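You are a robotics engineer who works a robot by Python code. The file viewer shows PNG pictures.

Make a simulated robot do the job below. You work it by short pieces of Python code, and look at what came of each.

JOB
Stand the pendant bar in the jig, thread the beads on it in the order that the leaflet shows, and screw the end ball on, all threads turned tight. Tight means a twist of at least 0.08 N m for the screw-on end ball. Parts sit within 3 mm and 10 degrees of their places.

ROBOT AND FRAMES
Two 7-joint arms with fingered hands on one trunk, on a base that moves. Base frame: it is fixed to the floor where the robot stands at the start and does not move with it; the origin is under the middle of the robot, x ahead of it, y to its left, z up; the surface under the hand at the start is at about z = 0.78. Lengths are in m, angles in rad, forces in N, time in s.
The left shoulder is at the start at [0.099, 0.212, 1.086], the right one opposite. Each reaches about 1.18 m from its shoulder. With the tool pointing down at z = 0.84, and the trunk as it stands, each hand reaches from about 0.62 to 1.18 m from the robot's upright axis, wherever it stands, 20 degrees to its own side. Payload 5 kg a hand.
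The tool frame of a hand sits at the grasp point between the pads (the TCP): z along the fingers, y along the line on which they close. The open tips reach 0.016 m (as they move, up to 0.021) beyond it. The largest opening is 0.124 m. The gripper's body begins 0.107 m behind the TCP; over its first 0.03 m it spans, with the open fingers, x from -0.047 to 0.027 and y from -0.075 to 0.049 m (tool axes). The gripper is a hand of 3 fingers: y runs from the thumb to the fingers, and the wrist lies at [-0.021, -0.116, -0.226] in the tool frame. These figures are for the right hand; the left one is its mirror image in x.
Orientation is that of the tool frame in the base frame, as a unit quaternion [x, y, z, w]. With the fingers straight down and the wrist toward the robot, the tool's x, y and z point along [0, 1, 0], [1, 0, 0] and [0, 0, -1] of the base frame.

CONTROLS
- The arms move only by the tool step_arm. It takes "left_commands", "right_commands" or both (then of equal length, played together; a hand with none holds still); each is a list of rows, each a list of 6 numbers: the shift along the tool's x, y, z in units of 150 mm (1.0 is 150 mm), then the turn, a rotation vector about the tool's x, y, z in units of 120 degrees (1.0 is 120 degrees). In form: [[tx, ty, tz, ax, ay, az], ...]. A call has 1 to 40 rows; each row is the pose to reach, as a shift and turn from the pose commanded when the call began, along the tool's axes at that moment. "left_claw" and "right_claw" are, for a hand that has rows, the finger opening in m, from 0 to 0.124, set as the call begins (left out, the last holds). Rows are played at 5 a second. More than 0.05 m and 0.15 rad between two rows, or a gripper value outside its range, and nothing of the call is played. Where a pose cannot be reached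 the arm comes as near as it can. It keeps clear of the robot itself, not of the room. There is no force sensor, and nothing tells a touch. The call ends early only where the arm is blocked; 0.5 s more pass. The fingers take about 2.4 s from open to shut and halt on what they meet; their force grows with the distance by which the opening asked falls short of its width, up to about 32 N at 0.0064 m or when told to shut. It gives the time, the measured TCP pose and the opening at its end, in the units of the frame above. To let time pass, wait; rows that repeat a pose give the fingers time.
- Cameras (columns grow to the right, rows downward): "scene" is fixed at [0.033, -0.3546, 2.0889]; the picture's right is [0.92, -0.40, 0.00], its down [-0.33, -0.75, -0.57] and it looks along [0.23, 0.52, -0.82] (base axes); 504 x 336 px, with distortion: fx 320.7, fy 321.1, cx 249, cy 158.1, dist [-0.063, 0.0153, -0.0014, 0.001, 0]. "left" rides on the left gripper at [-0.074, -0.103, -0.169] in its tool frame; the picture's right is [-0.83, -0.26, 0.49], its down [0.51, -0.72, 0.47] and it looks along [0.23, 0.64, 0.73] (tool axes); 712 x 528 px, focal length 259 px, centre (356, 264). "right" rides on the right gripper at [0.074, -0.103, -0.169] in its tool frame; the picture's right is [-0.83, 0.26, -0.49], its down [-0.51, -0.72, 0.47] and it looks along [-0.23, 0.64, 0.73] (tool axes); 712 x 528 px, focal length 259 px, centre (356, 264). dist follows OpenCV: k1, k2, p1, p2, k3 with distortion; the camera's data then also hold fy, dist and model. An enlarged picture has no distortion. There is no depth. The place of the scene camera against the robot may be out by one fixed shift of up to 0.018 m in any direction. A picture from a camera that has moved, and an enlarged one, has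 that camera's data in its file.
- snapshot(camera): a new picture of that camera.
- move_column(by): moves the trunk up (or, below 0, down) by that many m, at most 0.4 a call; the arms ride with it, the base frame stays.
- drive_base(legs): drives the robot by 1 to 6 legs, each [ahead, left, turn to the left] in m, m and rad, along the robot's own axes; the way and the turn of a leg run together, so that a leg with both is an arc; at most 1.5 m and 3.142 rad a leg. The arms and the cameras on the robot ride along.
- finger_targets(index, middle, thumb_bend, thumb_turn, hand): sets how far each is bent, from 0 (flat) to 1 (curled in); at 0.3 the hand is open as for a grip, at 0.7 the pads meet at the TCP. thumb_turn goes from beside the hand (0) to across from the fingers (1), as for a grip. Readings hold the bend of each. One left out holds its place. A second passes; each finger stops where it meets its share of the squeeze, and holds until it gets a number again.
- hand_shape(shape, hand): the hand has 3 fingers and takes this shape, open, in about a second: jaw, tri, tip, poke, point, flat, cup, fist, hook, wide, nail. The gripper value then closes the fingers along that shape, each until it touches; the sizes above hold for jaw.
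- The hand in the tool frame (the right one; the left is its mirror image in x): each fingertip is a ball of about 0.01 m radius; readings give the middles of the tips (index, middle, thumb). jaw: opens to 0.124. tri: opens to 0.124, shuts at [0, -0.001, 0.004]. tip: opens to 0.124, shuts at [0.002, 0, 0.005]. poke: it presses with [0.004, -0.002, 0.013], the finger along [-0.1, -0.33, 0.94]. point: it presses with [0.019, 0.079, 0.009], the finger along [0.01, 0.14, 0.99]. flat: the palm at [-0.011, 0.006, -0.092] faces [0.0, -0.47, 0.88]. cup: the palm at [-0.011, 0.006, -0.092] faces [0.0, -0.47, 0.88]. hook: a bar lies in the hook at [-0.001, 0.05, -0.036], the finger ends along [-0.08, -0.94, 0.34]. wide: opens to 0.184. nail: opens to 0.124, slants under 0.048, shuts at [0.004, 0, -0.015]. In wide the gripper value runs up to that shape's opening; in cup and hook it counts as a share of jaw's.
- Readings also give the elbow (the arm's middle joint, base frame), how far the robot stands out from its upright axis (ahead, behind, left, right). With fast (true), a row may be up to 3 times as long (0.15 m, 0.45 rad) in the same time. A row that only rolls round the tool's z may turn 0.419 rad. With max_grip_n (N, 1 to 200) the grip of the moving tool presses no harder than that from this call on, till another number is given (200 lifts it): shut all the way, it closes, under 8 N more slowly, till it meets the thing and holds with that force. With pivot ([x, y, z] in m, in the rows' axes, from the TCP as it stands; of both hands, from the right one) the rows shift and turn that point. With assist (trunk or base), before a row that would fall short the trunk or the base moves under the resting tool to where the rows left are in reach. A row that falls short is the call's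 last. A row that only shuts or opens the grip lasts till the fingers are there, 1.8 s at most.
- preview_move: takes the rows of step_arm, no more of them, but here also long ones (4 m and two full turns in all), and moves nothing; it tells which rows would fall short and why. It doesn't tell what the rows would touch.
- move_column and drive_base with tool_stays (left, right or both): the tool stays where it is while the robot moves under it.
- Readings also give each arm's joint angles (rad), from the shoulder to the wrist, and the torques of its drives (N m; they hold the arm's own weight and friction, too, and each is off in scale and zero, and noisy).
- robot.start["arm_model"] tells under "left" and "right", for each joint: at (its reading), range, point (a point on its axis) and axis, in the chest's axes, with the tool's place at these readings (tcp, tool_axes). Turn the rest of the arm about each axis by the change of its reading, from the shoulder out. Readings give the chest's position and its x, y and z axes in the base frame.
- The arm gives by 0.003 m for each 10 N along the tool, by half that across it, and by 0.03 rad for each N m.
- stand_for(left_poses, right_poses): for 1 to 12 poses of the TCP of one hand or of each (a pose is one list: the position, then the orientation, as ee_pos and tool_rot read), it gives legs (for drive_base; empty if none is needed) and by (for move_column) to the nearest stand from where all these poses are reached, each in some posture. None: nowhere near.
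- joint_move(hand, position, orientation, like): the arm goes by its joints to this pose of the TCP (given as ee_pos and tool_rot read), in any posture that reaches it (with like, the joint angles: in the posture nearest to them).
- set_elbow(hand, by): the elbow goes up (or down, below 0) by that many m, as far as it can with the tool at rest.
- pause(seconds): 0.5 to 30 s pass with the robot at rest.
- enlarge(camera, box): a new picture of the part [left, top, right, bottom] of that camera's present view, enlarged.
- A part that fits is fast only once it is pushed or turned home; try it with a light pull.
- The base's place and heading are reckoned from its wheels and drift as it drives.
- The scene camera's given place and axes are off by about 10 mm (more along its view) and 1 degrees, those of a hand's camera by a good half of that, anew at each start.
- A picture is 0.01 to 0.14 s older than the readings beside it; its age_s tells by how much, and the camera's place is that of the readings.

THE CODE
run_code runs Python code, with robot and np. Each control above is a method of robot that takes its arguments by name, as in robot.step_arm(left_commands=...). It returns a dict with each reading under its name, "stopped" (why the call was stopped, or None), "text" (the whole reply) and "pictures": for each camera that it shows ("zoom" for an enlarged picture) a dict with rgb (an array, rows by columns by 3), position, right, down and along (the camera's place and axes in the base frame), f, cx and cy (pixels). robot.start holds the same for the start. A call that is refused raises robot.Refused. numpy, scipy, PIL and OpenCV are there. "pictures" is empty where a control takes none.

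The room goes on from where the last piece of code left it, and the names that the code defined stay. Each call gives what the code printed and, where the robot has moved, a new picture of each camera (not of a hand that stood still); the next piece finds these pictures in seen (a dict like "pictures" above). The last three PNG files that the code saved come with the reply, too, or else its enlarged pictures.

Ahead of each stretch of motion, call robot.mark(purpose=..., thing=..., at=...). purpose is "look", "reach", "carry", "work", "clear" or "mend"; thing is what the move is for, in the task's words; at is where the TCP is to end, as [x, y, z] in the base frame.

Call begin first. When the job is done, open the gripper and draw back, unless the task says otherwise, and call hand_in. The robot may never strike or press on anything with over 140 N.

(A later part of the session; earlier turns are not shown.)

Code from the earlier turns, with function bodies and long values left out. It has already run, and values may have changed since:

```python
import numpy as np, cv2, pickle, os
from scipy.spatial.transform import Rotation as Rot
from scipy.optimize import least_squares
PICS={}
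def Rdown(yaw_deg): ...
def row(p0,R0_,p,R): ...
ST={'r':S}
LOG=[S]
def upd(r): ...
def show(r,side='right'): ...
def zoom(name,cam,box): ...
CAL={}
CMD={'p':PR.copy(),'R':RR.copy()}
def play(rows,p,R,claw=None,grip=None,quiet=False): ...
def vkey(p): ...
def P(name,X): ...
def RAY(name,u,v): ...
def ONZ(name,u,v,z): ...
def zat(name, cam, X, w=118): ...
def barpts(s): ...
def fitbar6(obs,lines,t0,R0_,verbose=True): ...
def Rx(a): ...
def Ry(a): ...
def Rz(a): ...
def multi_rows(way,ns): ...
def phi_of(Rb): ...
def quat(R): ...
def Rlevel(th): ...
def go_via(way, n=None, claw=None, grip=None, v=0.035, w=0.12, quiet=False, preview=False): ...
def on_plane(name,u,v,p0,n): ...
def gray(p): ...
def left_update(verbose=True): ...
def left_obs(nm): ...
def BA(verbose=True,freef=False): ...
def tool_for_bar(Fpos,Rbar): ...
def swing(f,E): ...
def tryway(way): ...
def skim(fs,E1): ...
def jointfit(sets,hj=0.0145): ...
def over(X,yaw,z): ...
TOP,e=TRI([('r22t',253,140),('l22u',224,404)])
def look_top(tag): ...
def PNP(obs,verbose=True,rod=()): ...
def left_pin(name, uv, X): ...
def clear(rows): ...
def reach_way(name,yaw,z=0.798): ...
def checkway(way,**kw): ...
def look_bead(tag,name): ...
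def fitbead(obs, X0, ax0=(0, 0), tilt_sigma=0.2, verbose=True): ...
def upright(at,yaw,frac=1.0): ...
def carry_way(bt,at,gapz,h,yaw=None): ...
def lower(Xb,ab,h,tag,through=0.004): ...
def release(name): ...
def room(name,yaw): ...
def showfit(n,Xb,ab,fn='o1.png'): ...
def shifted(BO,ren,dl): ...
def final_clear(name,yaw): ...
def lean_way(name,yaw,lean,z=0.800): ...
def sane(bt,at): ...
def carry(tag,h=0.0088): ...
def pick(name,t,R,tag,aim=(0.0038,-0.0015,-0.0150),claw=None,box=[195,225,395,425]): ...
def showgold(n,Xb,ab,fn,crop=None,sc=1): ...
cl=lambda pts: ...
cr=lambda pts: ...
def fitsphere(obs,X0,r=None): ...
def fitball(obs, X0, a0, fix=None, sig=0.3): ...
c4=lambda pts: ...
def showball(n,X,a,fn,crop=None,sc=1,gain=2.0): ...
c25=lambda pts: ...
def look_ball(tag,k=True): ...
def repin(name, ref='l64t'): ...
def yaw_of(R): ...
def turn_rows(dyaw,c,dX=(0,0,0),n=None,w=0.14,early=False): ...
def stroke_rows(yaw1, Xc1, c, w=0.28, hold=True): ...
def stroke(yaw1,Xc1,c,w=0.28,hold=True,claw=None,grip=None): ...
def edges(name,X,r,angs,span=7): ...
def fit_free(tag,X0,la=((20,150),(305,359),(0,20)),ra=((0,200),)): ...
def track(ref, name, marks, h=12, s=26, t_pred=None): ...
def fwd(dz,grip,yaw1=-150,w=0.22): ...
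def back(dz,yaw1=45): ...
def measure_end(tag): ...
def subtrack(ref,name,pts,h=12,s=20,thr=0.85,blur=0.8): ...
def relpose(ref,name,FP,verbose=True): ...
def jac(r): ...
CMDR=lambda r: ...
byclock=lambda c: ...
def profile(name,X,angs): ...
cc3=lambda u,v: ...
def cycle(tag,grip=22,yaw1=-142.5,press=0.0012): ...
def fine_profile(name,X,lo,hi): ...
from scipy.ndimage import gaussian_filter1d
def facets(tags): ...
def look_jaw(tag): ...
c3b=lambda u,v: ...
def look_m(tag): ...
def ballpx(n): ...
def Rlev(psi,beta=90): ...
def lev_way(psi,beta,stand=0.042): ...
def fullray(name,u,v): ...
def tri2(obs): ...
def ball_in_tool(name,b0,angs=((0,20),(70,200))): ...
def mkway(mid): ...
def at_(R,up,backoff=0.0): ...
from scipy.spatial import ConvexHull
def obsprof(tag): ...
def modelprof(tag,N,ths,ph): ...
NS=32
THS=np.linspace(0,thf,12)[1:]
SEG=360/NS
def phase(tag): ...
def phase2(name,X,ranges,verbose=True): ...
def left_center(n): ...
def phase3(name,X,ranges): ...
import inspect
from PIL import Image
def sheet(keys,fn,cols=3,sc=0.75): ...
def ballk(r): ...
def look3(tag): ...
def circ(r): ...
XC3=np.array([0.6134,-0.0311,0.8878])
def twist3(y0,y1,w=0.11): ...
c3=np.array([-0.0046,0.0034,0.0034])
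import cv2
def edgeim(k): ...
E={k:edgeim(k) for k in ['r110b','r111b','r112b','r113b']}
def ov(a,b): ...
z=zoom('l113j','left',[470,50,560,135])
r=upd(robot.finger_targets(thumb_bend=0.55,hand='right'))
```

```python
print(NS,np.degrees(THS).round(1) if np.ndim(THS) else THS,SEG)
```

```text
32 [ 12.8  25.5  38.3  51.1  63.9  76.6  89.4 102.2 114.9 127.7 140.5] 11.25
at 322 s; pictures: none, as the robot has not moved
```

```python
def setpose(name):
    p=PICS[name];rd=LOG[p['k']];Rt=Rot.from_quat(rd['right_tool_rot']).as_matrix();tp=np.array(rd['right_ee_pos'])
    CAL['pose'][vkey(p)]=(tp+Rt@CAL['M'][0],Rt@CAL['M'][1]);CAL['T'][vkey(p)]=(tp,Rt)
def fit1(name,uv,angs):
    X=ONZ(name,uv[0],uv[1],0.8884)
    for it in range(3):
        pts=edges(name,X,0.007,angs,12 if it==0 else 6)
        def res(x):
            out=[]
            for q in pts:
                o,d=RAY(name,*q);c=x-o;out.append((np.linalg.norm(np.cross(c,d))-0.007)/np.linalg.norm(c)*3690)
            return np.array(out)
        s=least_squares(res,X,x_scale=1e-3,loss='cauchy',f_scale=0.7);X=s.x
    return X,np.median(np.abs(s.fun))
def phase2(name,X,rng):
    ob=[];gs=[]
    for lo,hi in rng:
        pr=fine_profile(name,X,lo,hi);g=np.arange(lo+1,hi-1,0.5);y=np.interp(g,pr[:,0],gaussian_filter1d(pr[:,1],1.5));ob.append(y-np.polyval(np.polyfit(g,y,2),g));gs.append(g)
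    def mod(ph):
        az=ph+2*np.pi*np.arange(NS)/NS
        V=0.007*np.array([[np.sin(t_)*np.cos(a),np.sin(t_)*np.sin(a),np.cos(t_)] for t_ in THS for a in az])
        uv=P(name,X+V)-P(name,X);eq=ConvexHull(uv).equations;out=[]
        for g in gs:
            d=np.c_[np.cos(np.radians(g)),-np.sin(np.radians(g))];den=d@eq[:,:2].T
            rr=np.where(den>1e-6,-eq[:,2]/np.maximum(den,1e-6),1e9).min(1);y=gaussian_filter1d(rr,2.0);out.append(y-np.polyval(np.polyfit(g,y,2),g))
        return out
    G=np.arange(0,SEG,0.375);M=[mod(np.radians(p)) for p in G]
    for j,rg in enumerate(rng):
        sc=np.array([np.corrcoef(ob[j],m[j])[0,1] for m in M]);print('   ',rg,G[sc.argmax()],sc.max().round(2),sc.min().round(2))
    sc=np.array([np.corrcoef(np.concatenate(ob),np.concatenate(m))[0,1] for m in M]);return G[sc.argmax()],sc.max().round(2)
X,m=fit1('r109b',(325,264),((0,180),(260,350)));print(X-TOP,m)
print('109',phase2('r109b',X,((35,90),(92,160),(270,320))))
setpose('r114b')
X,m=fit1('r114b',(369,263),((0,150),(260,359)));print(X-TOP,m)
print('114',phase2('r114b',X,((0,60),(60,155),(260,315),(318,359))))
```

```text
[ 0.0007 -0.0006 -0.0022] 0.20198044276504998
    (35, 90) 10.5 0.24 -0.03
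    (92, 160) 3.0 0.86 0.29
    (270, 320) 2.625 0.58 -0.06
109 (np.float64(2.625), np.float64(0.38))
[ 0.0001 -0.0025 -0.0048] 0.6580674445457735
    (0, 60) 10.125 -0.1 -0.53
    (60, 155) 1.125 0.47 0.09
    (260, 315) 10.875 0.66 0.49
    (318, 359) 1.125 -0.11 -0.21
114 (np.float64(0.375), np.float64(0.4))
at 322 s; pictures: none, as the robot has not moved
```

```python
for i in [92,101,102,105,107,109,111,135,142,144]:
    r=LOG[i];R=Rot.from_quat(r['right_tool_rot']).as_matrix()
    print(i,'yaw %.0f'%np.degrees(np.arctan2(R[1,1],R[0,1])),r['right_joint angles'],r['right_elbow'],r['clock']-LOG[i-1]['clock'])
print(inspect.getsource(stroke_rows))
print(ST['r']["right joints allow a turn about the tool's z of"])
```

```text
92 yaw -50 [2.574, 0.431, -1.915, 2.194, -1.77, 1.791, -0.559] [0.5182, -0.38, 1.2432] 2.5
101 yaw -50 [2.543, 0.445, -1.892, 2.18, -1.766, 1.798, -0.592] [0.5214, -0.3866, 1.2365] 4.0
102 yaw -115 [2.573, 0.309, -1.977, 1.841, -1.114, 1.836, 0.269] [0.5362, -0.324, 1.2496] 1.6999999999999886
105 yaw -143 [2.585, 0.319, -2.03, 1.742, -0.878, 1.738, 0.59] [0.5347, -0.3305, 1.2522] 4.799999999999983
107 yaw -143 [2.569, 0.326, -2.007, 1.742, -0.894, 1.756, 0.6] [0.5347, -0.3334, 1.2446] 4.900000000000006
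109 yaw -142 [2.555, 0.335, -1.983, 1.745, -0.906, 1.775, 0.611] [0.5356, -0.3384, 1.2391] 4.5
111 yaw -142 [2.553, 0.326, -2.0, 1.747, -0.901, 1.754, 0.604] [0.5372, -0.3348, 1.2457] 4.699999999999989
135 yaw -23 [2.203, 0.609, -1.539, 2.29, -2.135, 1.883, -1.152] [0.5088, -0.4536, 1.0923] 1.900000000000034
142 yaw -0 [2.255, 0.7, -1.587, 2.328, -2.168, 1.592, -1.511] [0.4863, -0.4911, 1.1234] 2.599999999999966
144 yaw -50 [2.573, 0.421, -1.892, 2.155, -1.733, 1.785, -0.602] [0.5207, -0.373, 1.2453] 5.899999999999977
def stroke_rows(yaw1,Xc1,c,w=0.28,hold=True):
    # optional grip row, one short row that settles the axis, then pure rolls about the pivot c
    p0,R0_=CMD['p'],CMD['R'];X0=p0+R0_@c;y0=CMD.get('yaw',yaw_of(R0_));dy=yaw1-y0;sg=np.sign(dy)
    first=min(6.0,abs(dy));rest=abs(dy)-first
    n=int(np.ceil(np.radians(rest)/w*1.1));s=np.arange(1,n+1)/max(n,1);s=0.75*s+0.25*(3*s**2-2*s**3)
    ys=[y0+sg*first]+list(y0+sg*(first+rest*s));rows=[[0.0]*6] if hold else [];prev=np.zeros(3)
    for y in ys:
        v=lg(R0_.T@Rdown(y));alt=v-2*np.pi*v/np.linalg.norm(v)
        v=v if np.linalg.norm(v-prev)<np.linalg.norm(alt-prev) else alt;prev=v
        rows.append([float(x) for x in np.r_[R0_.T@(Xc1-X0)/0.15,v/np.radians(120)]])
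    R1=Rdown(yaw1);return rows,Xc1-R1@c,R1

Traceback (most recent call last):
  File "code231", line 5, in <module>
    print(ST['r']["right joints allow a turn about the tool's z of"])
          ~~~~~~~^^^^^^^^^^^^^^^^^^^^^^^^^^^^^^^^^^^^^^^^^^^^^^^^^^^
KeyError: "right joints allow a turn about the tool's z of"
at 322 s; pictures: none, as the robot has not moved
```

```python
c4=np.array([-0.0040,0.0075,0.0034])
robot.mark(purpose='work',thing='screw the end ball tight',at=[float(x) for x in XC3-Rdown(-139)@c4])
r=upd(robot.finger_targets(thumb_bend=0.722,hand='right'));show(r);print(circ(r))
need_hold=r['right_fingertips'][2][1]<-0.0095
print('hold',need_hold)
rows,p1,R1=stroke_rows(-139,XC3,c4,0.40,hold=False)
print(np.round(rows,3))
if need_hold: rows=[[0.0]*6]*int(np.ceil((-0.008-r['right_fingertips'][2][1])/0.003))+rows
pv=robot.preview_move(right_commands=rows,pivot=[float(x) for x in c4]);print(pv['text'][:300])
if 'would fall short' not in pv['text']:
    r=upd(robot.step_arm(right_commands=rows,pivot=[float(x) for x in c4]))
    CMD['p']=p1;CMD['R']=R1;CMD['yaw']=-139;show(r);print(circ(r),r['right_joint torques'],np.array(r['right_ee_pos'])-p1)
look3('115')
E['r115b']=edgeim('r115b')
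Image.fromarray(np.hstack([ov('r113b','r115b'),ov('r114b','r115b')])).save('ov.png')
```

```text
t 322.6 stopped None right pos [0.6158, -0.0267, 0.8942] yaw -49.76 z-axis [ 0.0019  0.0007 -1.    ] gap 0.0046
  tips [[0.0092, 0.011, 0.005], [-0.0161, 0.0114, 0.0051], [0.0015, -0.0063, 0.0016]] bend [0.69, 0.68, 0.72, 1.0] q [2.573, 0.421, -1.892, 2.155, -1.735, 1.787, -0.606]
(array([-3.5,  6.3]), np.float64(13.57))
hold False
[[-0.004 -0.027  0.     0.     0.     0.05 ]
 [-0.004 -0.027  0.     0.     0.     0.207]
 [-0.004 -0.027  0.     0.     0.     0.396]
 [-0.004 -0.027  0.     0.     0.     0.585]
 [-0.004 -0.027  0.     0.     0.     0.742]]
every row is in reach
right fingertips at the last pose, as now bent (base frame): [[0.62, -0.044, 0.886], [0.603, -0.026, 0.886], [0.627, -0.027, 0.888]]
Traceback (most recent call last):
  File "code232", line 11, in <module>
    r=upd(robot.step_arm(right_commands=rows,pivot=[float(x) for x in c4]))
          ~~~~~~~~~~~~~~^^^^^^^^^^^^^^^^^^^^^^^^^^^^^^^^^^^^^^^^^^^^^^^^^^
Refused: row 2 steps farther than a row can; nothing moved
at 324 s; pictures: scene, right
```

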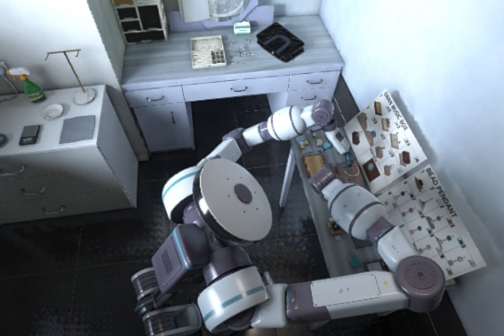

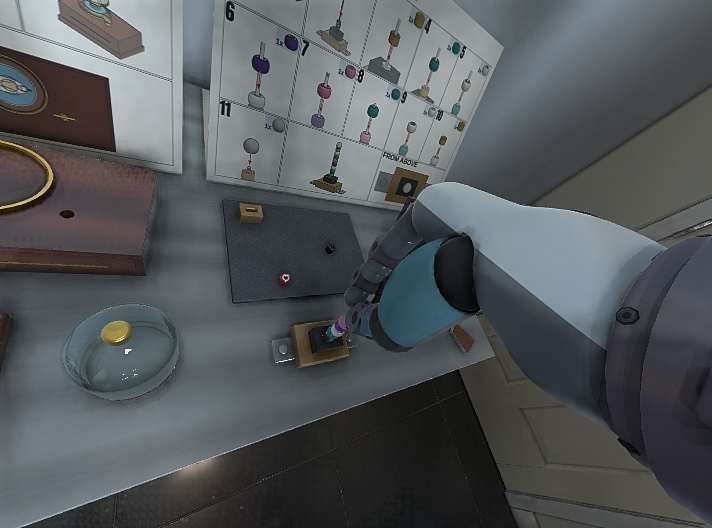

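```python
zoom('r115b','right',[339,295,389,332])
r=upd(robot.step_arm(right_commands=rows,pivot=[float(x) for x in c4],fast=True))
CMD['p']=p1;CMD['R']=R1;CMD['yaw']=-139;show(r);print(circ(r),r['right_joint torques'],np.array(r['right_ee_pos'])-p1)
look3('116')
for k in ('r115b','r116b'): E[k]=edgeim(k)
Image.fromarray(np.vstack([np.hstack([ov('r113b','r115b'),ov('r115b','r116b')]),np.hstack([ov('r114b','r115b'),ov('r114b','r116b')])])).save('ov.png')
```

```text
t 329.9 stopped None right pos [0.623, -0.0315, 0.892] yaw -139.03 z-axis [ 0.0053  0.002  -1.    ] gap 0.0048
  tips [[0.0092, 0.011, 0.005], [-0.016, 0.0114, 0.0051], [0.0004, -0.0072, 0.0015]] bend [0.69, 0.69, 0.72, 1.0] q [2.578, 0.311, -2.016, 1.714, -0.911, 1.778, 0.524]
(array([-3.5,  5.9]), np.float64(13.67)) [40.05, 2.07, 12.84, -4.66, 0.13, 0.57, -0.04] [ 0.0013 -0.0023  0.0008]
at 332 s; pictures: scene, right, s3.png, ov.png
```

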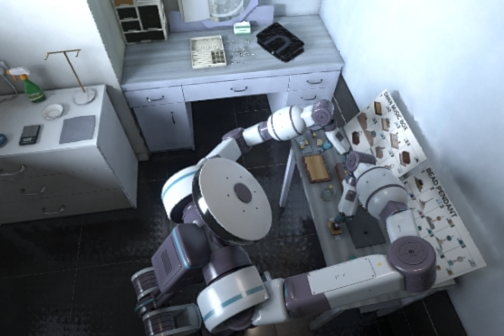

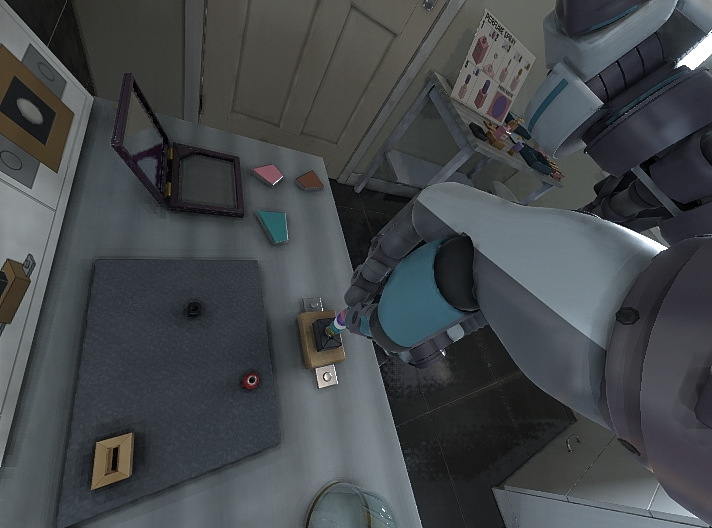

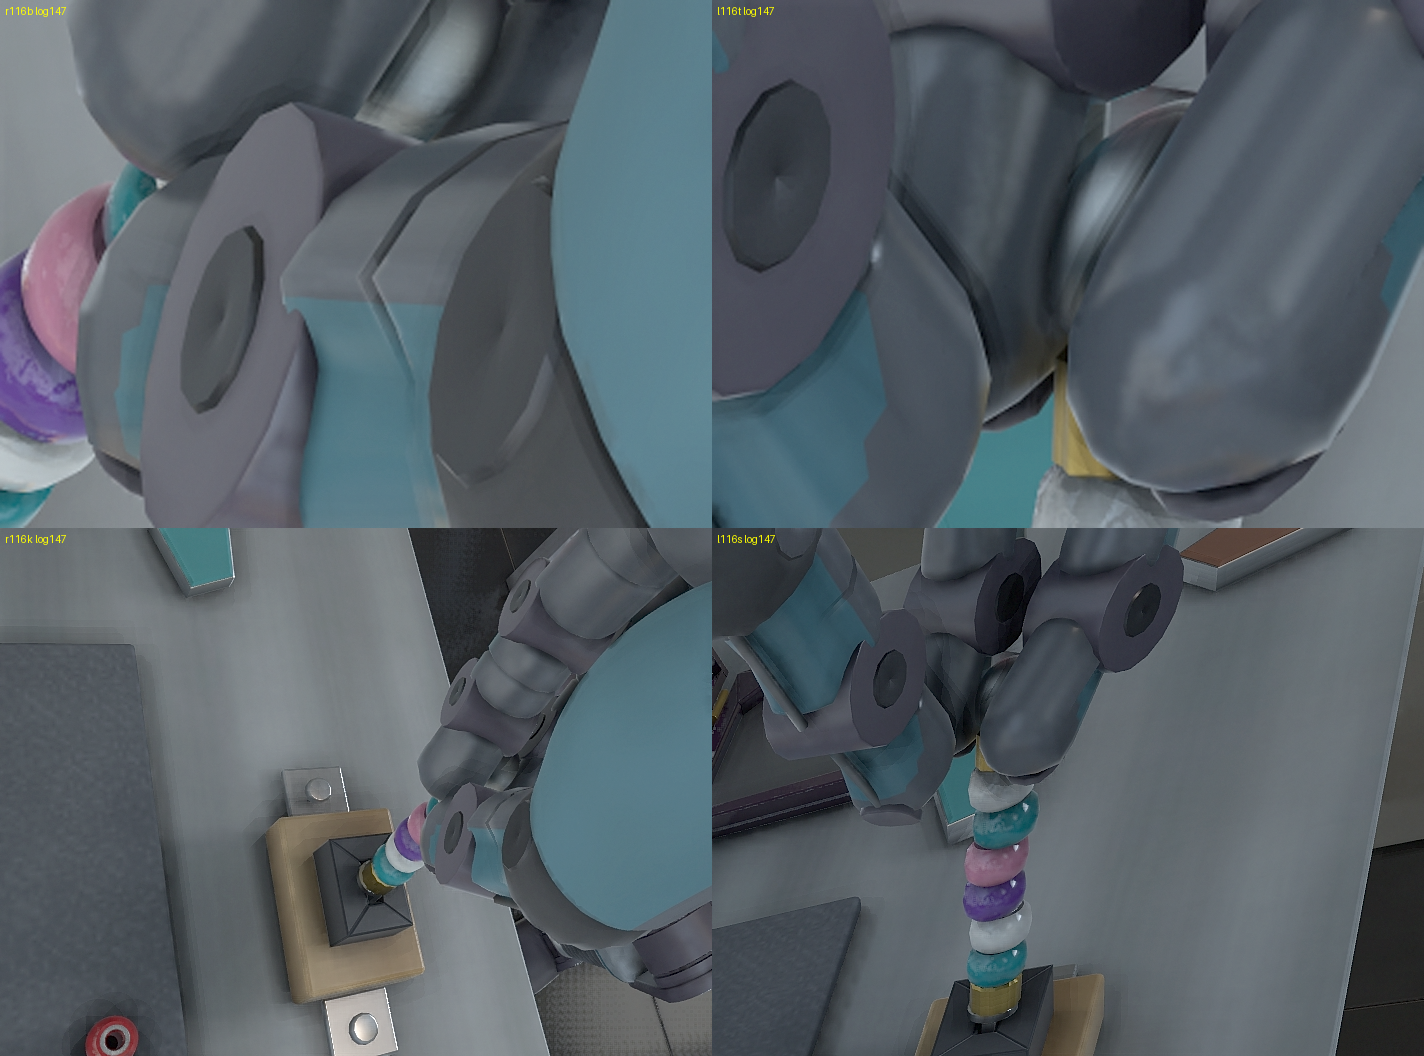

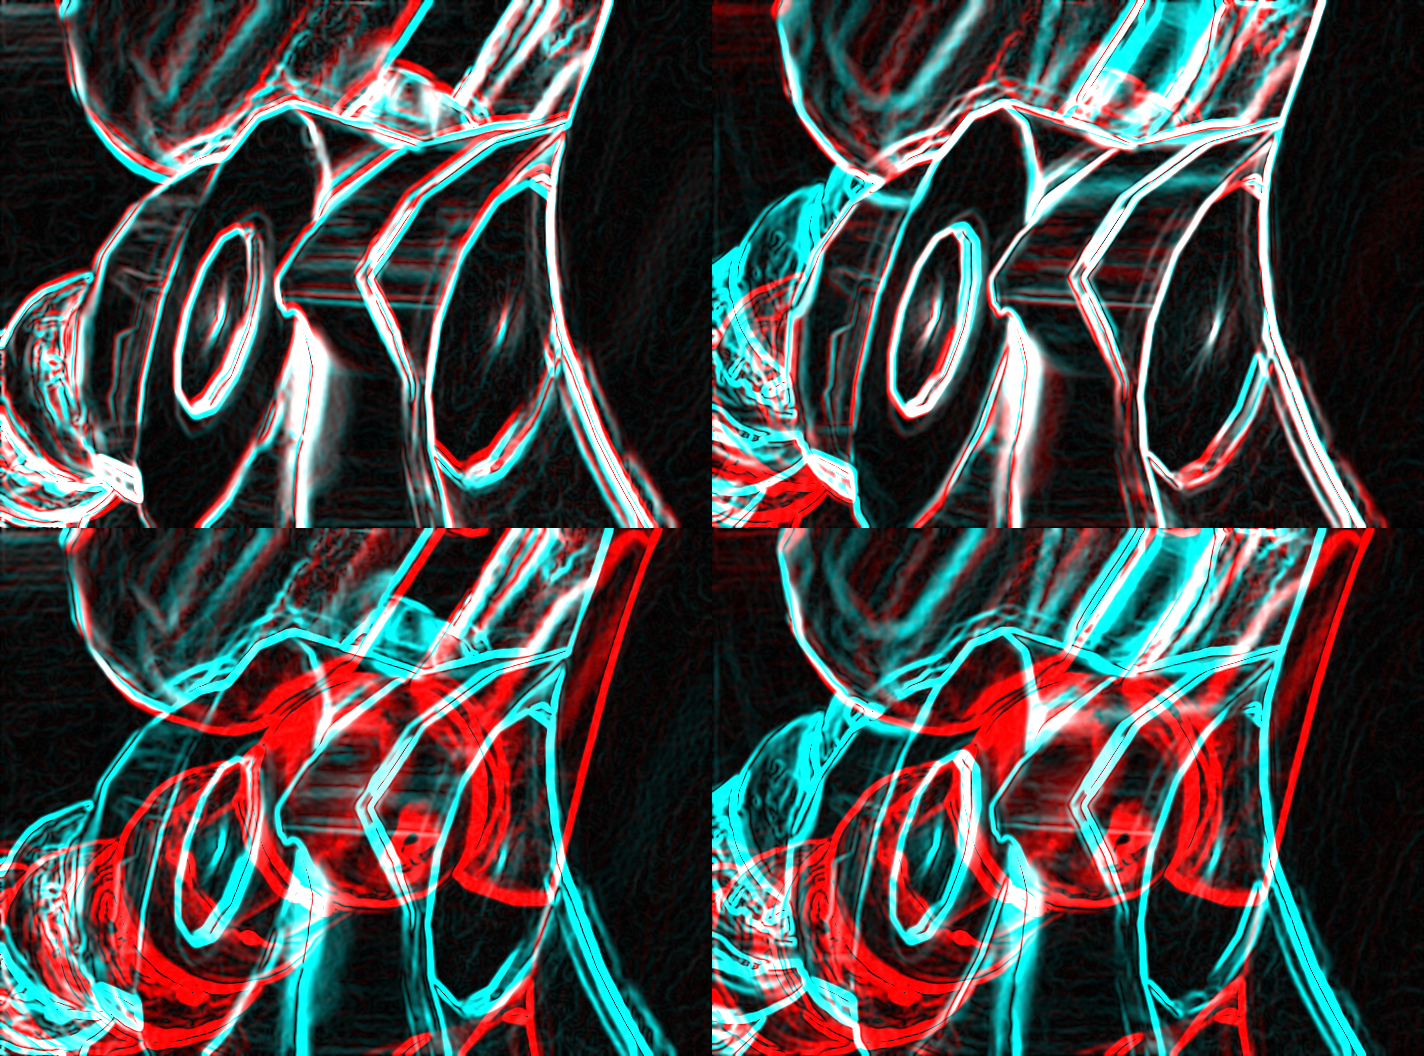

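```python
zoom('l116j','left',[470,50,560,135]);zoom('l116b','left',[495,95,535,125]);zoom('r116c','right',[345,275,395,312]);zoom('r116j','right',[305,305,365,350])
sheet(['l113j','l116j','l116b','r116c','r116j','l114s'],'s1.png',cols=3,sc=0.85)
print({k:(PICS[k]['cx'],PICS[k]['cy'],PICS[k]['f']) for k in ['l104j','l116b','l116j']})
```

```text
{'l104j': (-1979.4, 2264.7, 3690.5), 'l116b': (-2188.0, 2728.0, 4146.7), 'l116j': (-631.7, 1329.3, 1609.9)}
at 338 s; pictures: s1.png
```

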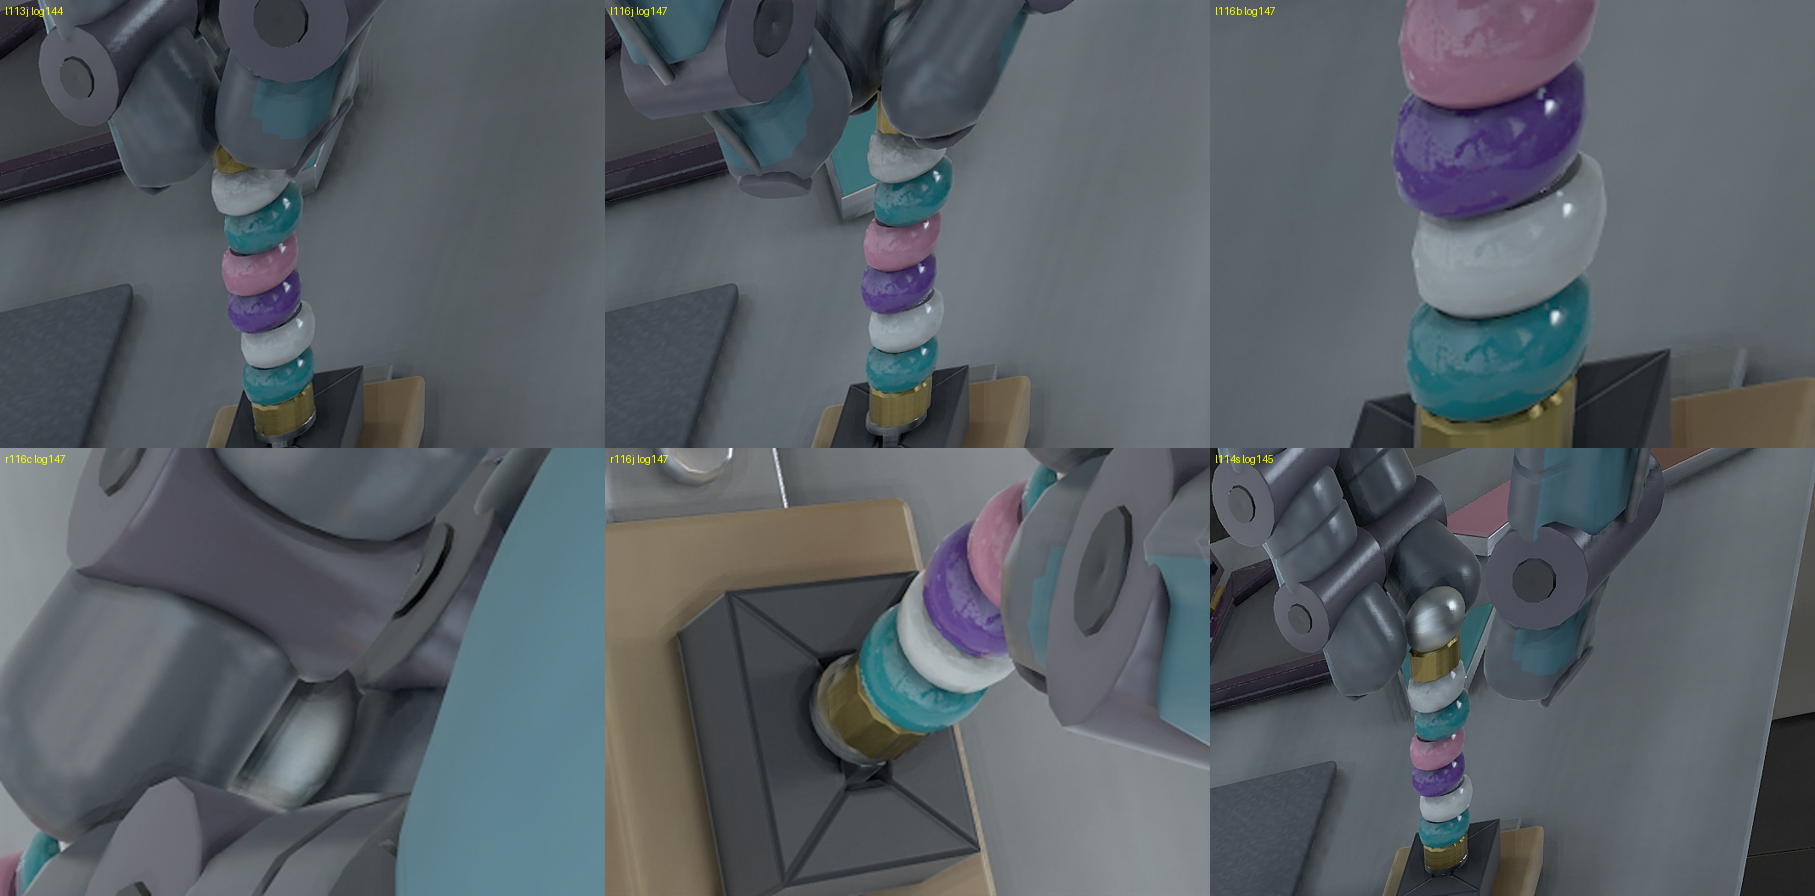

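```python
dy=[3,7,10,12,13,14,14.5,15];dz=[-0.5,-0.5,0,0.5,1.2,2,2.5,3];ys=[-140,-143,-148,-154,-160,-165,-168,-170]
p0,R0_=CMD['p'],CMD['R'];rows=[]
for a,b,y in zip(dy,dz,ys):
    R=Rdown(y);c=c4+np.array([0,a,b])/1000;p=XC3-R@c;rows.append(row(p0,R0_,p,R))
pv=robot.preview_move(right_commands=rows);print(pv['text'][:200])
if 'would fall short' not in pv['text']:
    robot.mark(purpose='clear',thing='let go of the end ball',at=[float(x) for x in p])
    r=play(rows,p,R);CMD['yaw']=-170;print(r['right_joint torques'])
    look3('117');zoom('l117j','left',[470,50,560,135]);zoom('r117c','right',[335,260,405,312])
    sheet(['l116s','l117s','l114s','r117k','r117c','l117t'],'s3.png',cols=3,sc=0.85)
```

```text
every row is in reach
right fingertips at the last pose, as now bent (base frame): [[0.626, -0.043, 0.889], [0.623, -0.018, 0.889], [0.644, -0.032, 0.892]]
t 344.6 stopped None right pos [0.6374, -0.0334, 0.8947] yaw -169.86 z-axis [ 0.0039  0.0046 -1.    ] gap 0.0044
  tips [[0.0092, 0.011, 0.005], [-0.0151, 0.0108, 0.005], [0.0004, -0.0072, 0.0015]] bend [0.69, 0.69, 0.72, 1.0] q [2.574, 0.372, -2.042, 1.621, -0.71, 1.651, 0.866]
  cmd [ 0.6363 -0.0311  0.8942] meas-cmd [ 0.0011 -0.0023  0.0005]
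[42.46, 1.2, 14.01, -5.01, 0.48, 0.5, -0.1]
at 345 s; pictures: scene, right, s3.png
```

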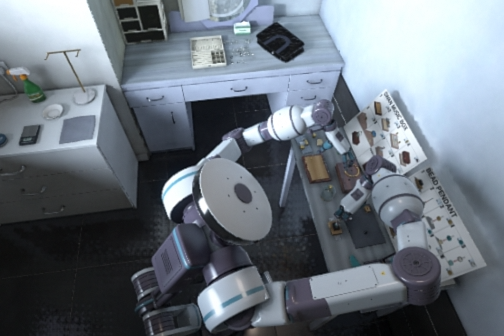

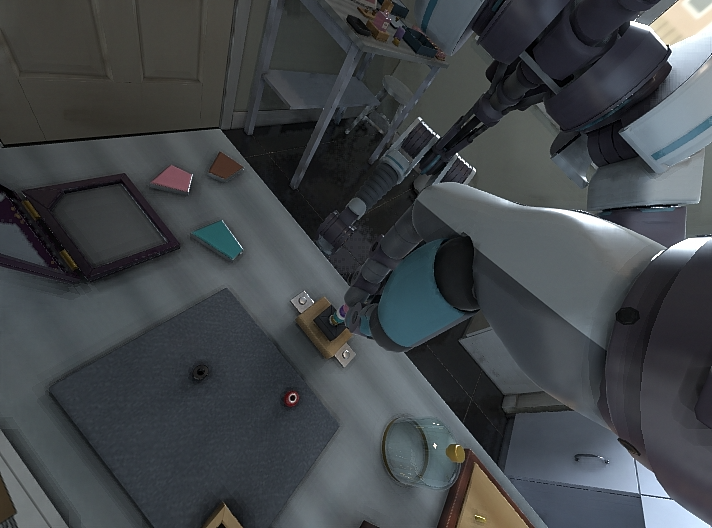

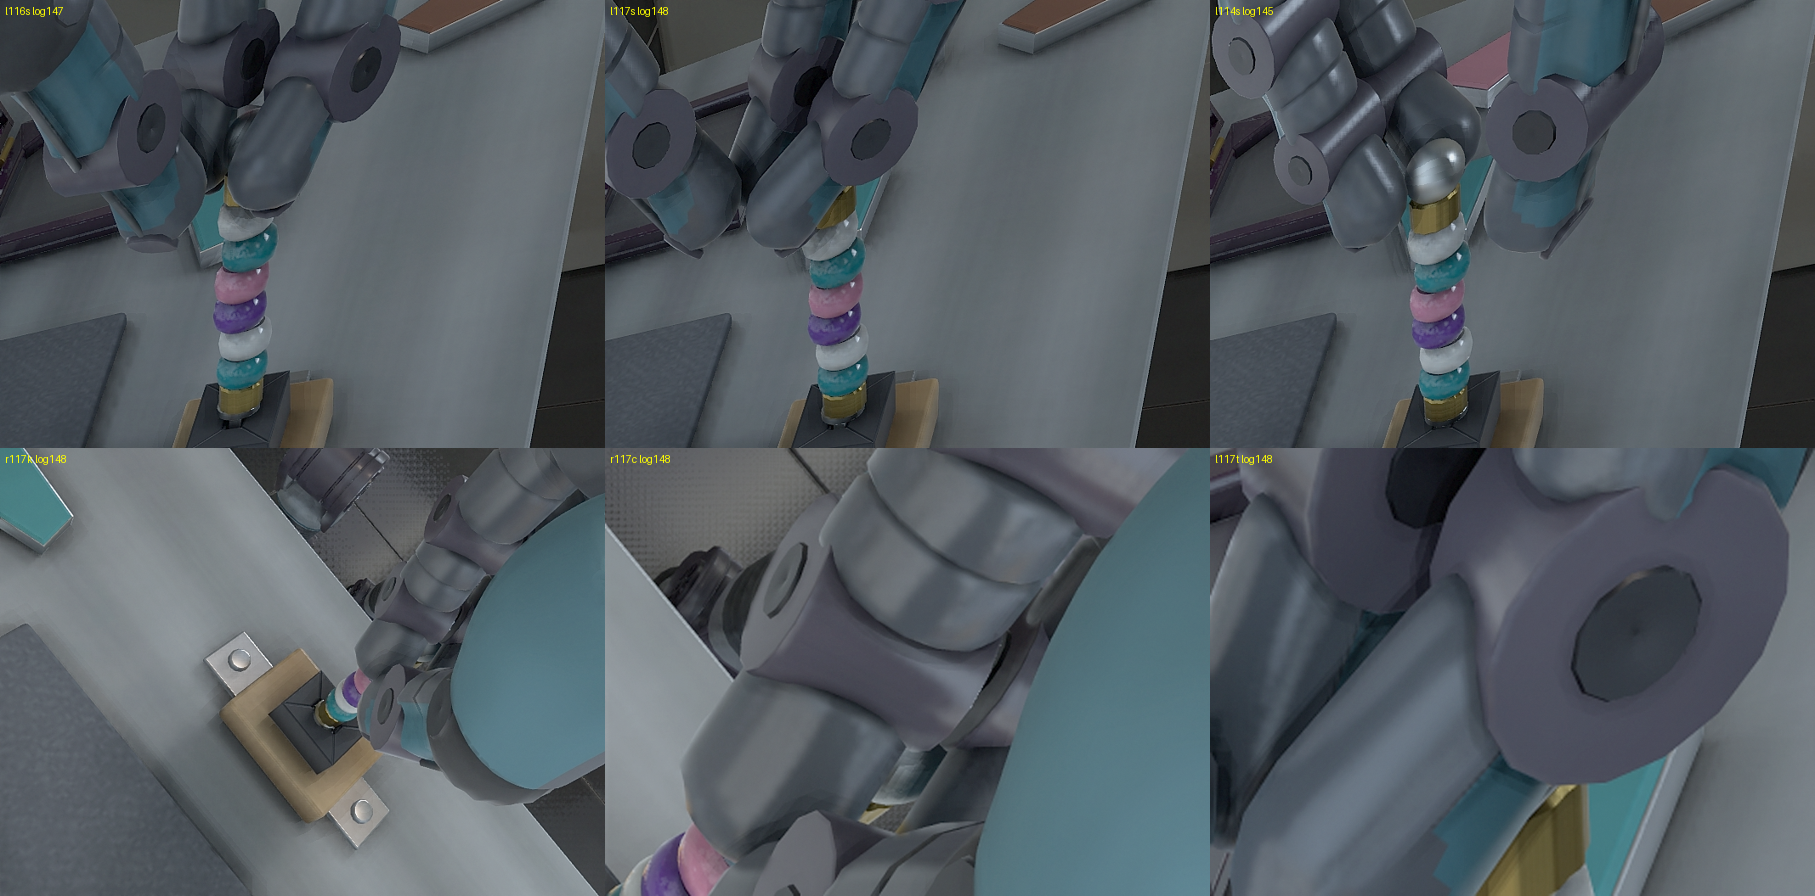

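```python
R=CMD['R'];p0=CMD['p'].copy()
w1=p0+R@np.array([0,-0.006,-0.007]);w2=p0+R@np.array([0,-0.010,-0.040])
pe=np.array([0.615,-0.150,0.985])
robot.mark(purpose='clear',thing='draw back from the pendant',at=[float(x) for x in pe])
r=go_via([(w1,R,2.0),(w2,R,2.5)])
zoom('l118s','left',[460,20,600,140])
Image.fromarray(PICS['l118s']['rgb']).save('z1.png')
pv,rows=go_via([(w2+[-0.008,-0.03,0.03],Rdown(-135)),(pe,Rdown(-45))],preview=True);print(len(rows),pv['text'][:200])
```

```text
t 346.3 stopped None right pos [0.6462, -0.0321, 0.9345] yaw -169.77 z-axis [ 0.0051  0.0061 -1.    ] gap 0.0044
  tips [[0.0092, 0.011, 0.005], [-0.0151, 0.0108, 0.005], [0.0004, -0.0072, 0.0015]] bend [0.69, 0.69, 0.72, 1.0] q [2.615, 0.363, -2.025, 1.585, -0.674, 1.707, 0.859]
  cmd [ 0.6461 -0.0294  0.9342] meas-cmd [ 0.0001 -0.0027  0.0003]
20 every row is in reach
right fingertips at the last pose, as now bent (base frame): [[0.629, -0.153, 0.98], [0.612, -0.17, 0.98], [0.611, -0.146, 0.983]]
at 346 s; pictures: scene, right, z1.png
```

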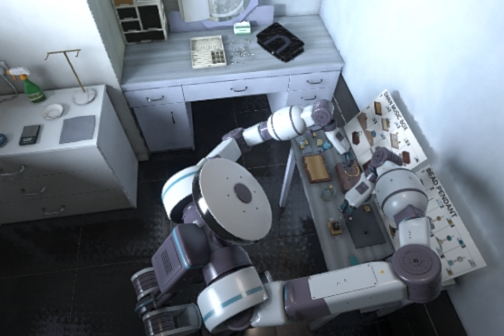

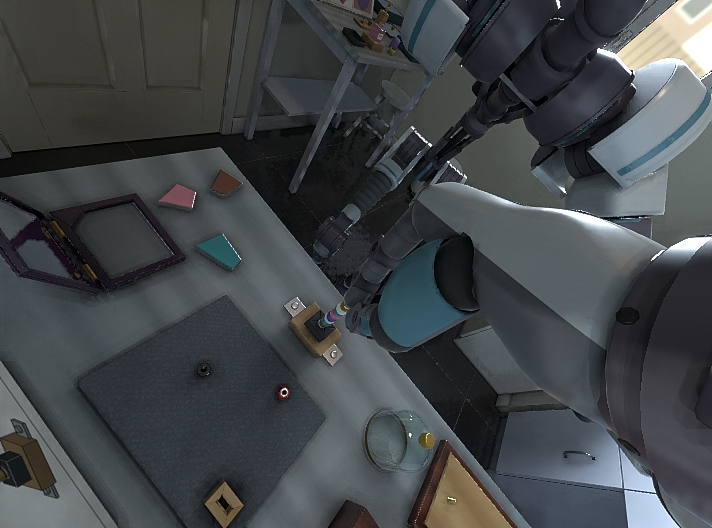

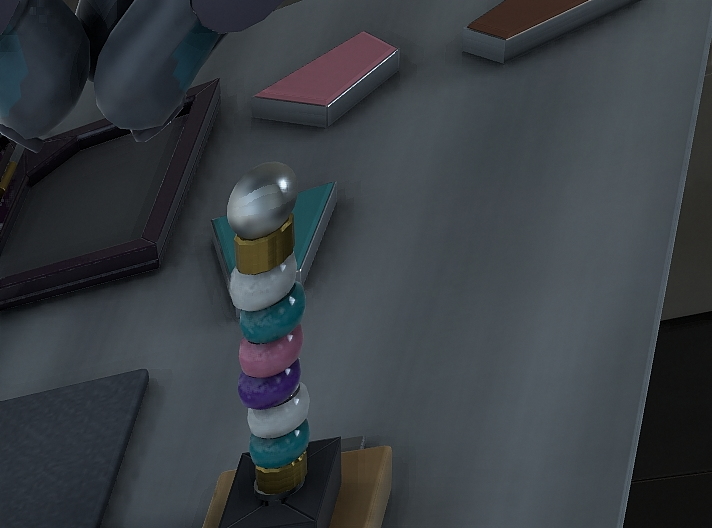

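```python
r=go_via([(w2+[-0.008,-0.03,0.03],Rdown(-135)),(pe,Rdown(-45))],claw=0.124);CMD.pop('yaw',None)
zoom('l119s','left',[460,20,600,140]);zoom('l119t','left',[485,42,535,79])
p=PICS['l104j'];print(p['cx'],p['cy'],p['f'])
k=p['f']/259.2;l=356-(p['cx']+0.5)/k;t=264-(p['cy']+0.5)/k;print(l,t,712/k,528/k)
zoom('l119j','left',[l,t,l+712/k,t+528/k])
for n in ('l104j','l119j','l106t','l119t','l90s','l119s'): E[n]=edgeim(n)
Image.fromarray(np.vstack([np.hstack([ov('l104j','l119j'),ov('l106t','l119t')]),np.hstack([PICS['l119j']['rgb'],PICS['l119s']['rgb']])])).save('ov.png')
zat('r119w','right',TOP-[0,0,0.04],w=200)
Image.fromarray(np.clip(255*(PICS['r119w']['rgb']/255.)**0.8,0,255).astype(np.uint8)).save('z1.png')
```

```text
t 350.8 stopped None right pos [0.6161, -0.1512, 0.9854] yaw -44.97 z-axis [-0.0008  0.0018 -1.    ] gap 0.1165
  tips [[0.0004, 0.0711, 0.0027], [-0.0123, -0.0043, -0.0571], [0.0002, -0.0722, 0.002]] bend [0.31, 0.93, 0.3, 0.97] q [2.77, 0.742, -1.899, 2.269, -1.716, 1.761, -0.934]
  cmd [ 0.615 -0.15   0.985] meas-cmd [ 0.0011 -0.0012  0.0004]
-1979.4 2264.7 3690.5
494.986825633383 104.90506977374343 50.0068825362417 37.08375558867362
at 354 s; pictures: scene, right, ov.png, z1.png
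```

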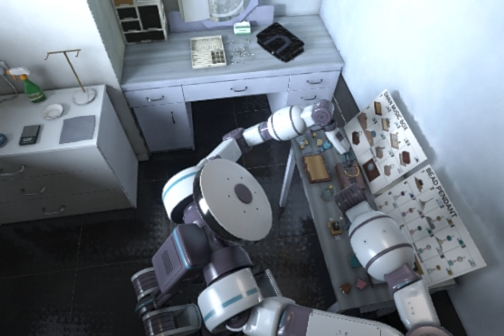

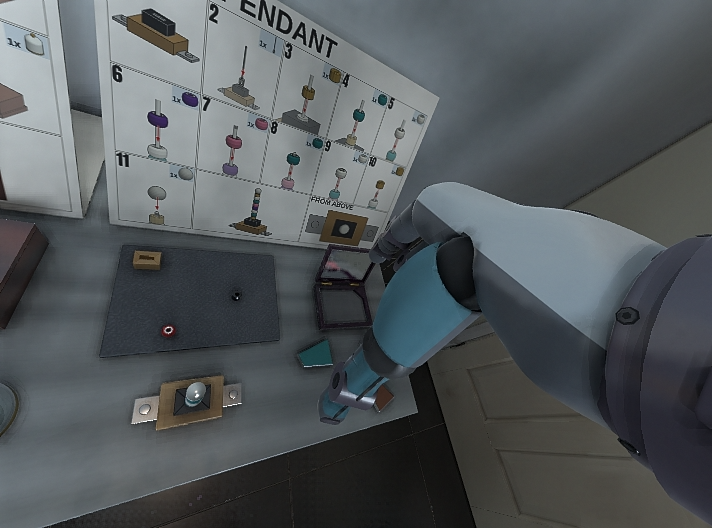

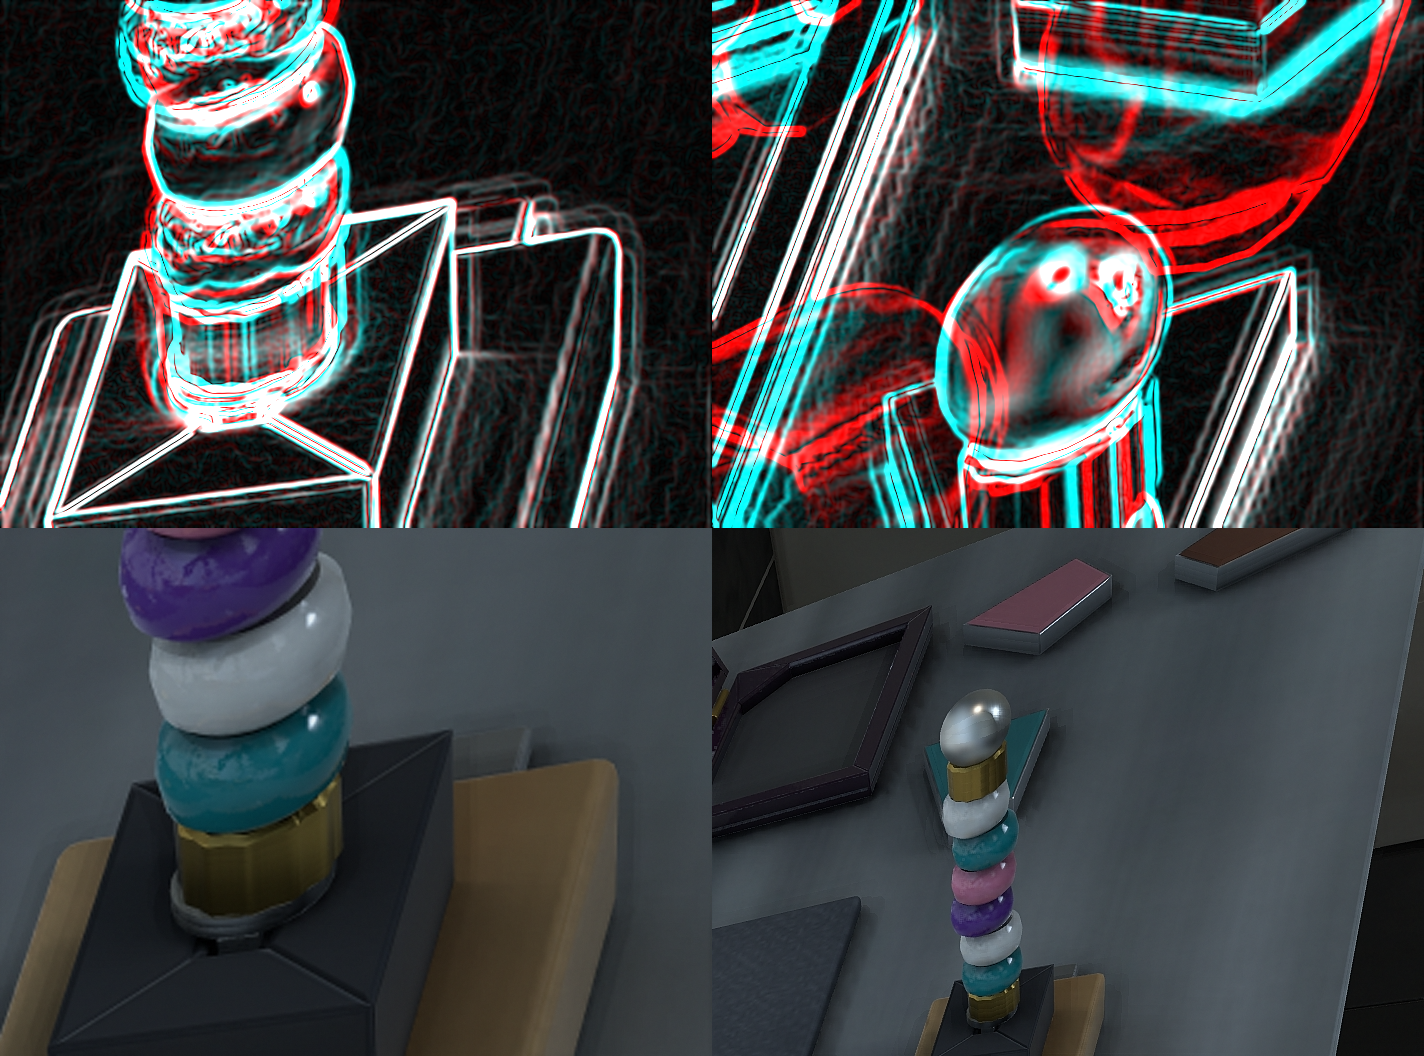

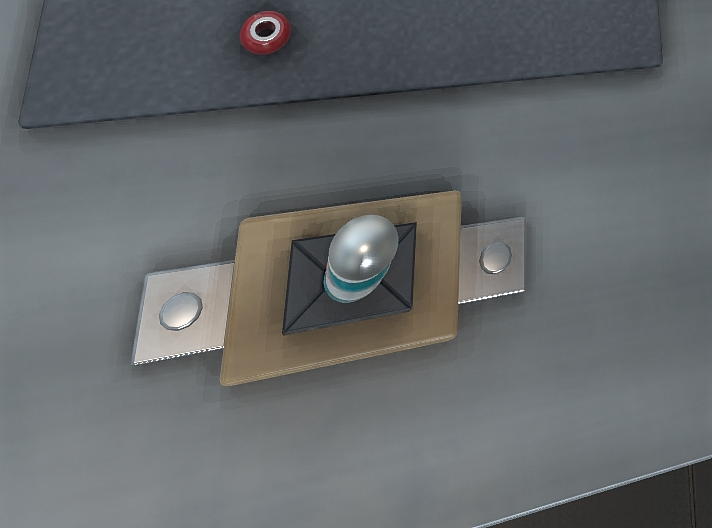

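```python
zoom('l120t','left',[485,42,535,79]);zoom('r120l','right',[100,20,440,272]);zoom('l120s','left',[460,20,600,140]);zoom('r120f','right',[215,175,300,240])
sheet(['l109t','l119t','l120t','r120l','r120f','l120s'],'s1.png',cols=3,sc=0.85)
r=ST['r'];print(r['right_ee_pos'],r['left_ee_pos'],r['right_finger_gap'],r['left_finger_gap'])
```

```text
[0.6161, -0.1512, 0.9854] [0.7455, 0.2301, 0.8901] 0.1165 0.1236
at 358 s; pictures: s1.png
```

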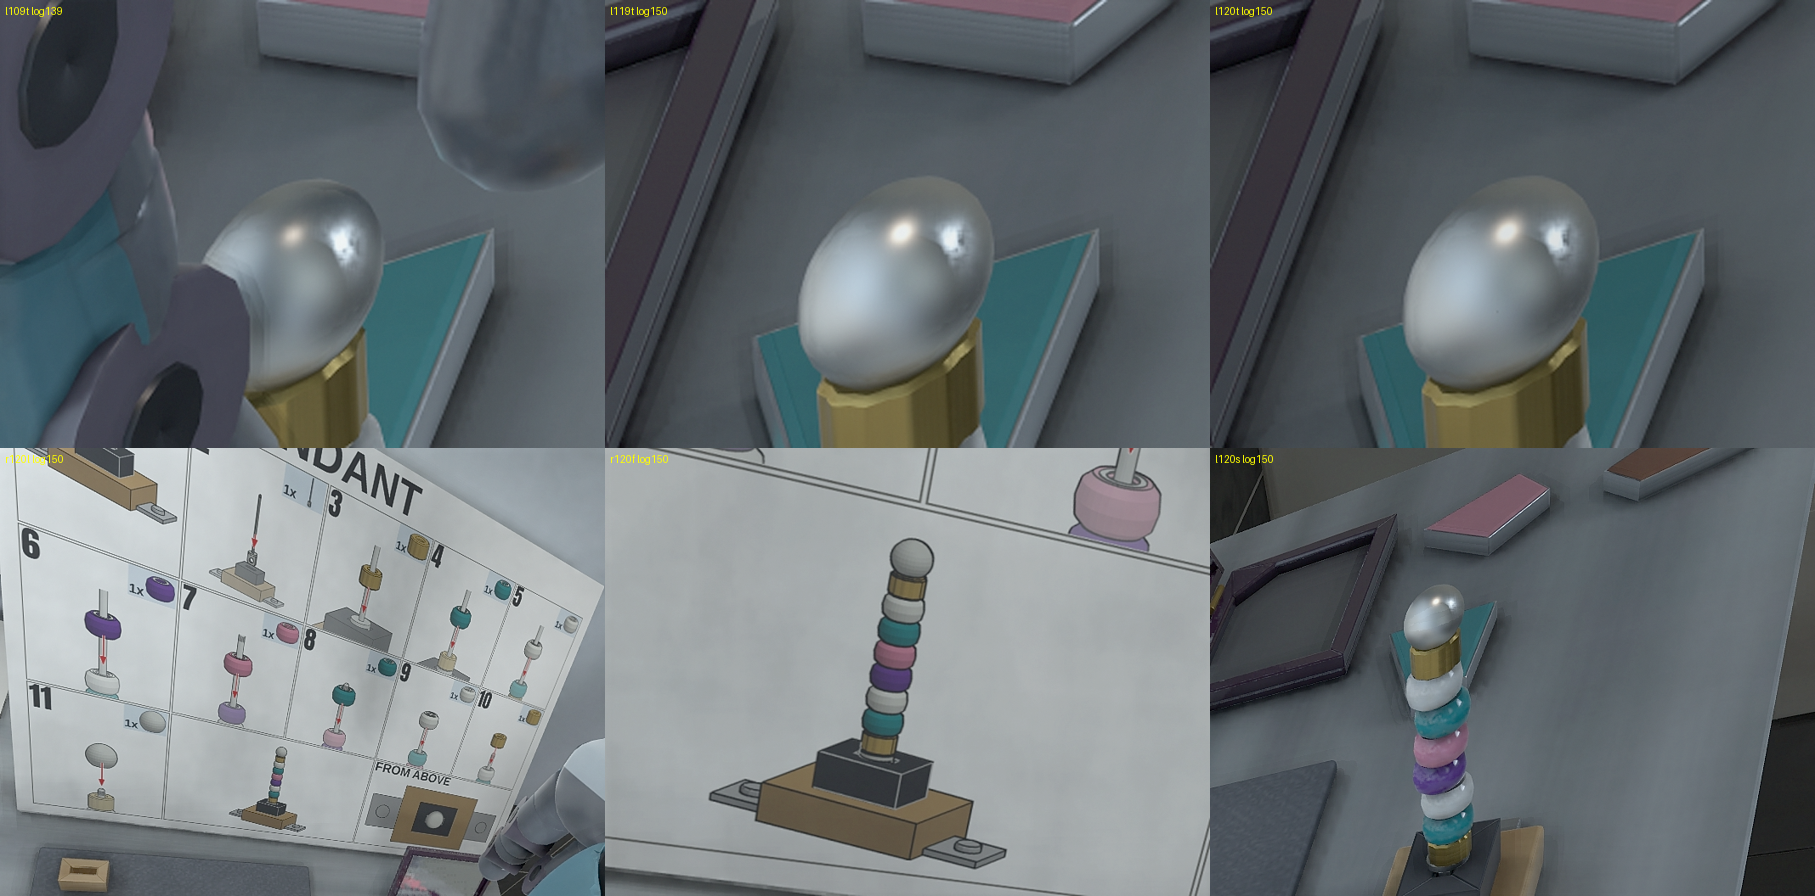

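```python
zoom('l121s','left',[460,20,600,140]);zat('r121w','right',TOP-[0,0,0.04],w=200)
for n in ('l121s','r119w','r121w'): E[n]=edgeim(n)
Image.fromarray(np.hstack([ov('l119s','l121s'),ov('r119w','r121w')])).save('ov.png')
```

```text
at 360 s; pictures: ov.png
```

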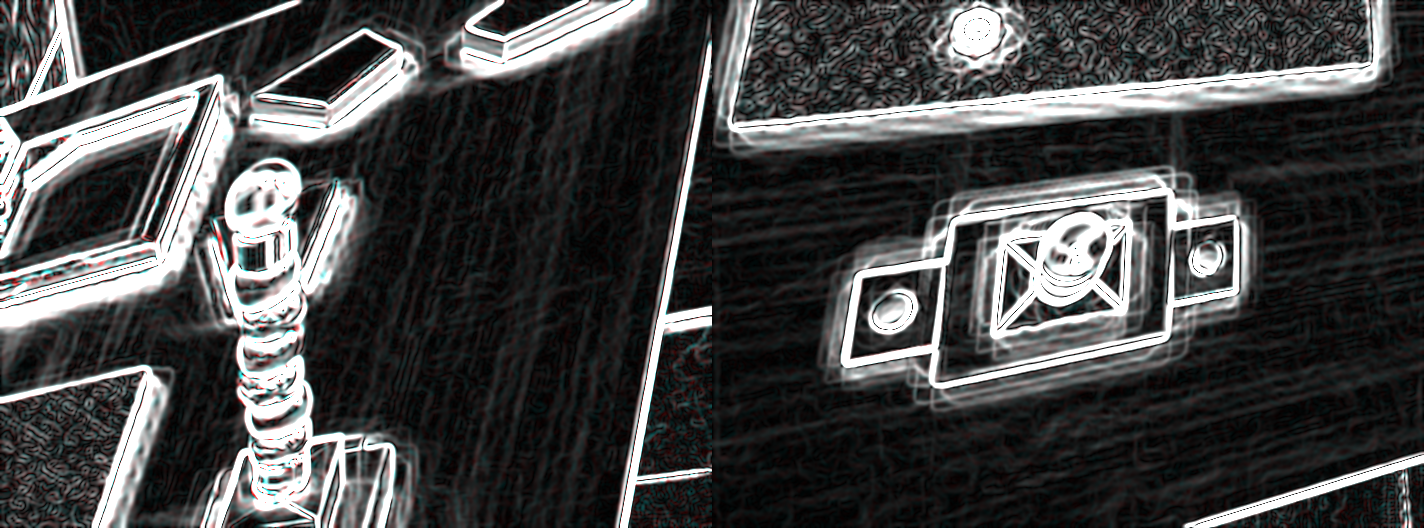

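Request:
hand_in()

```text
Handed in.
```

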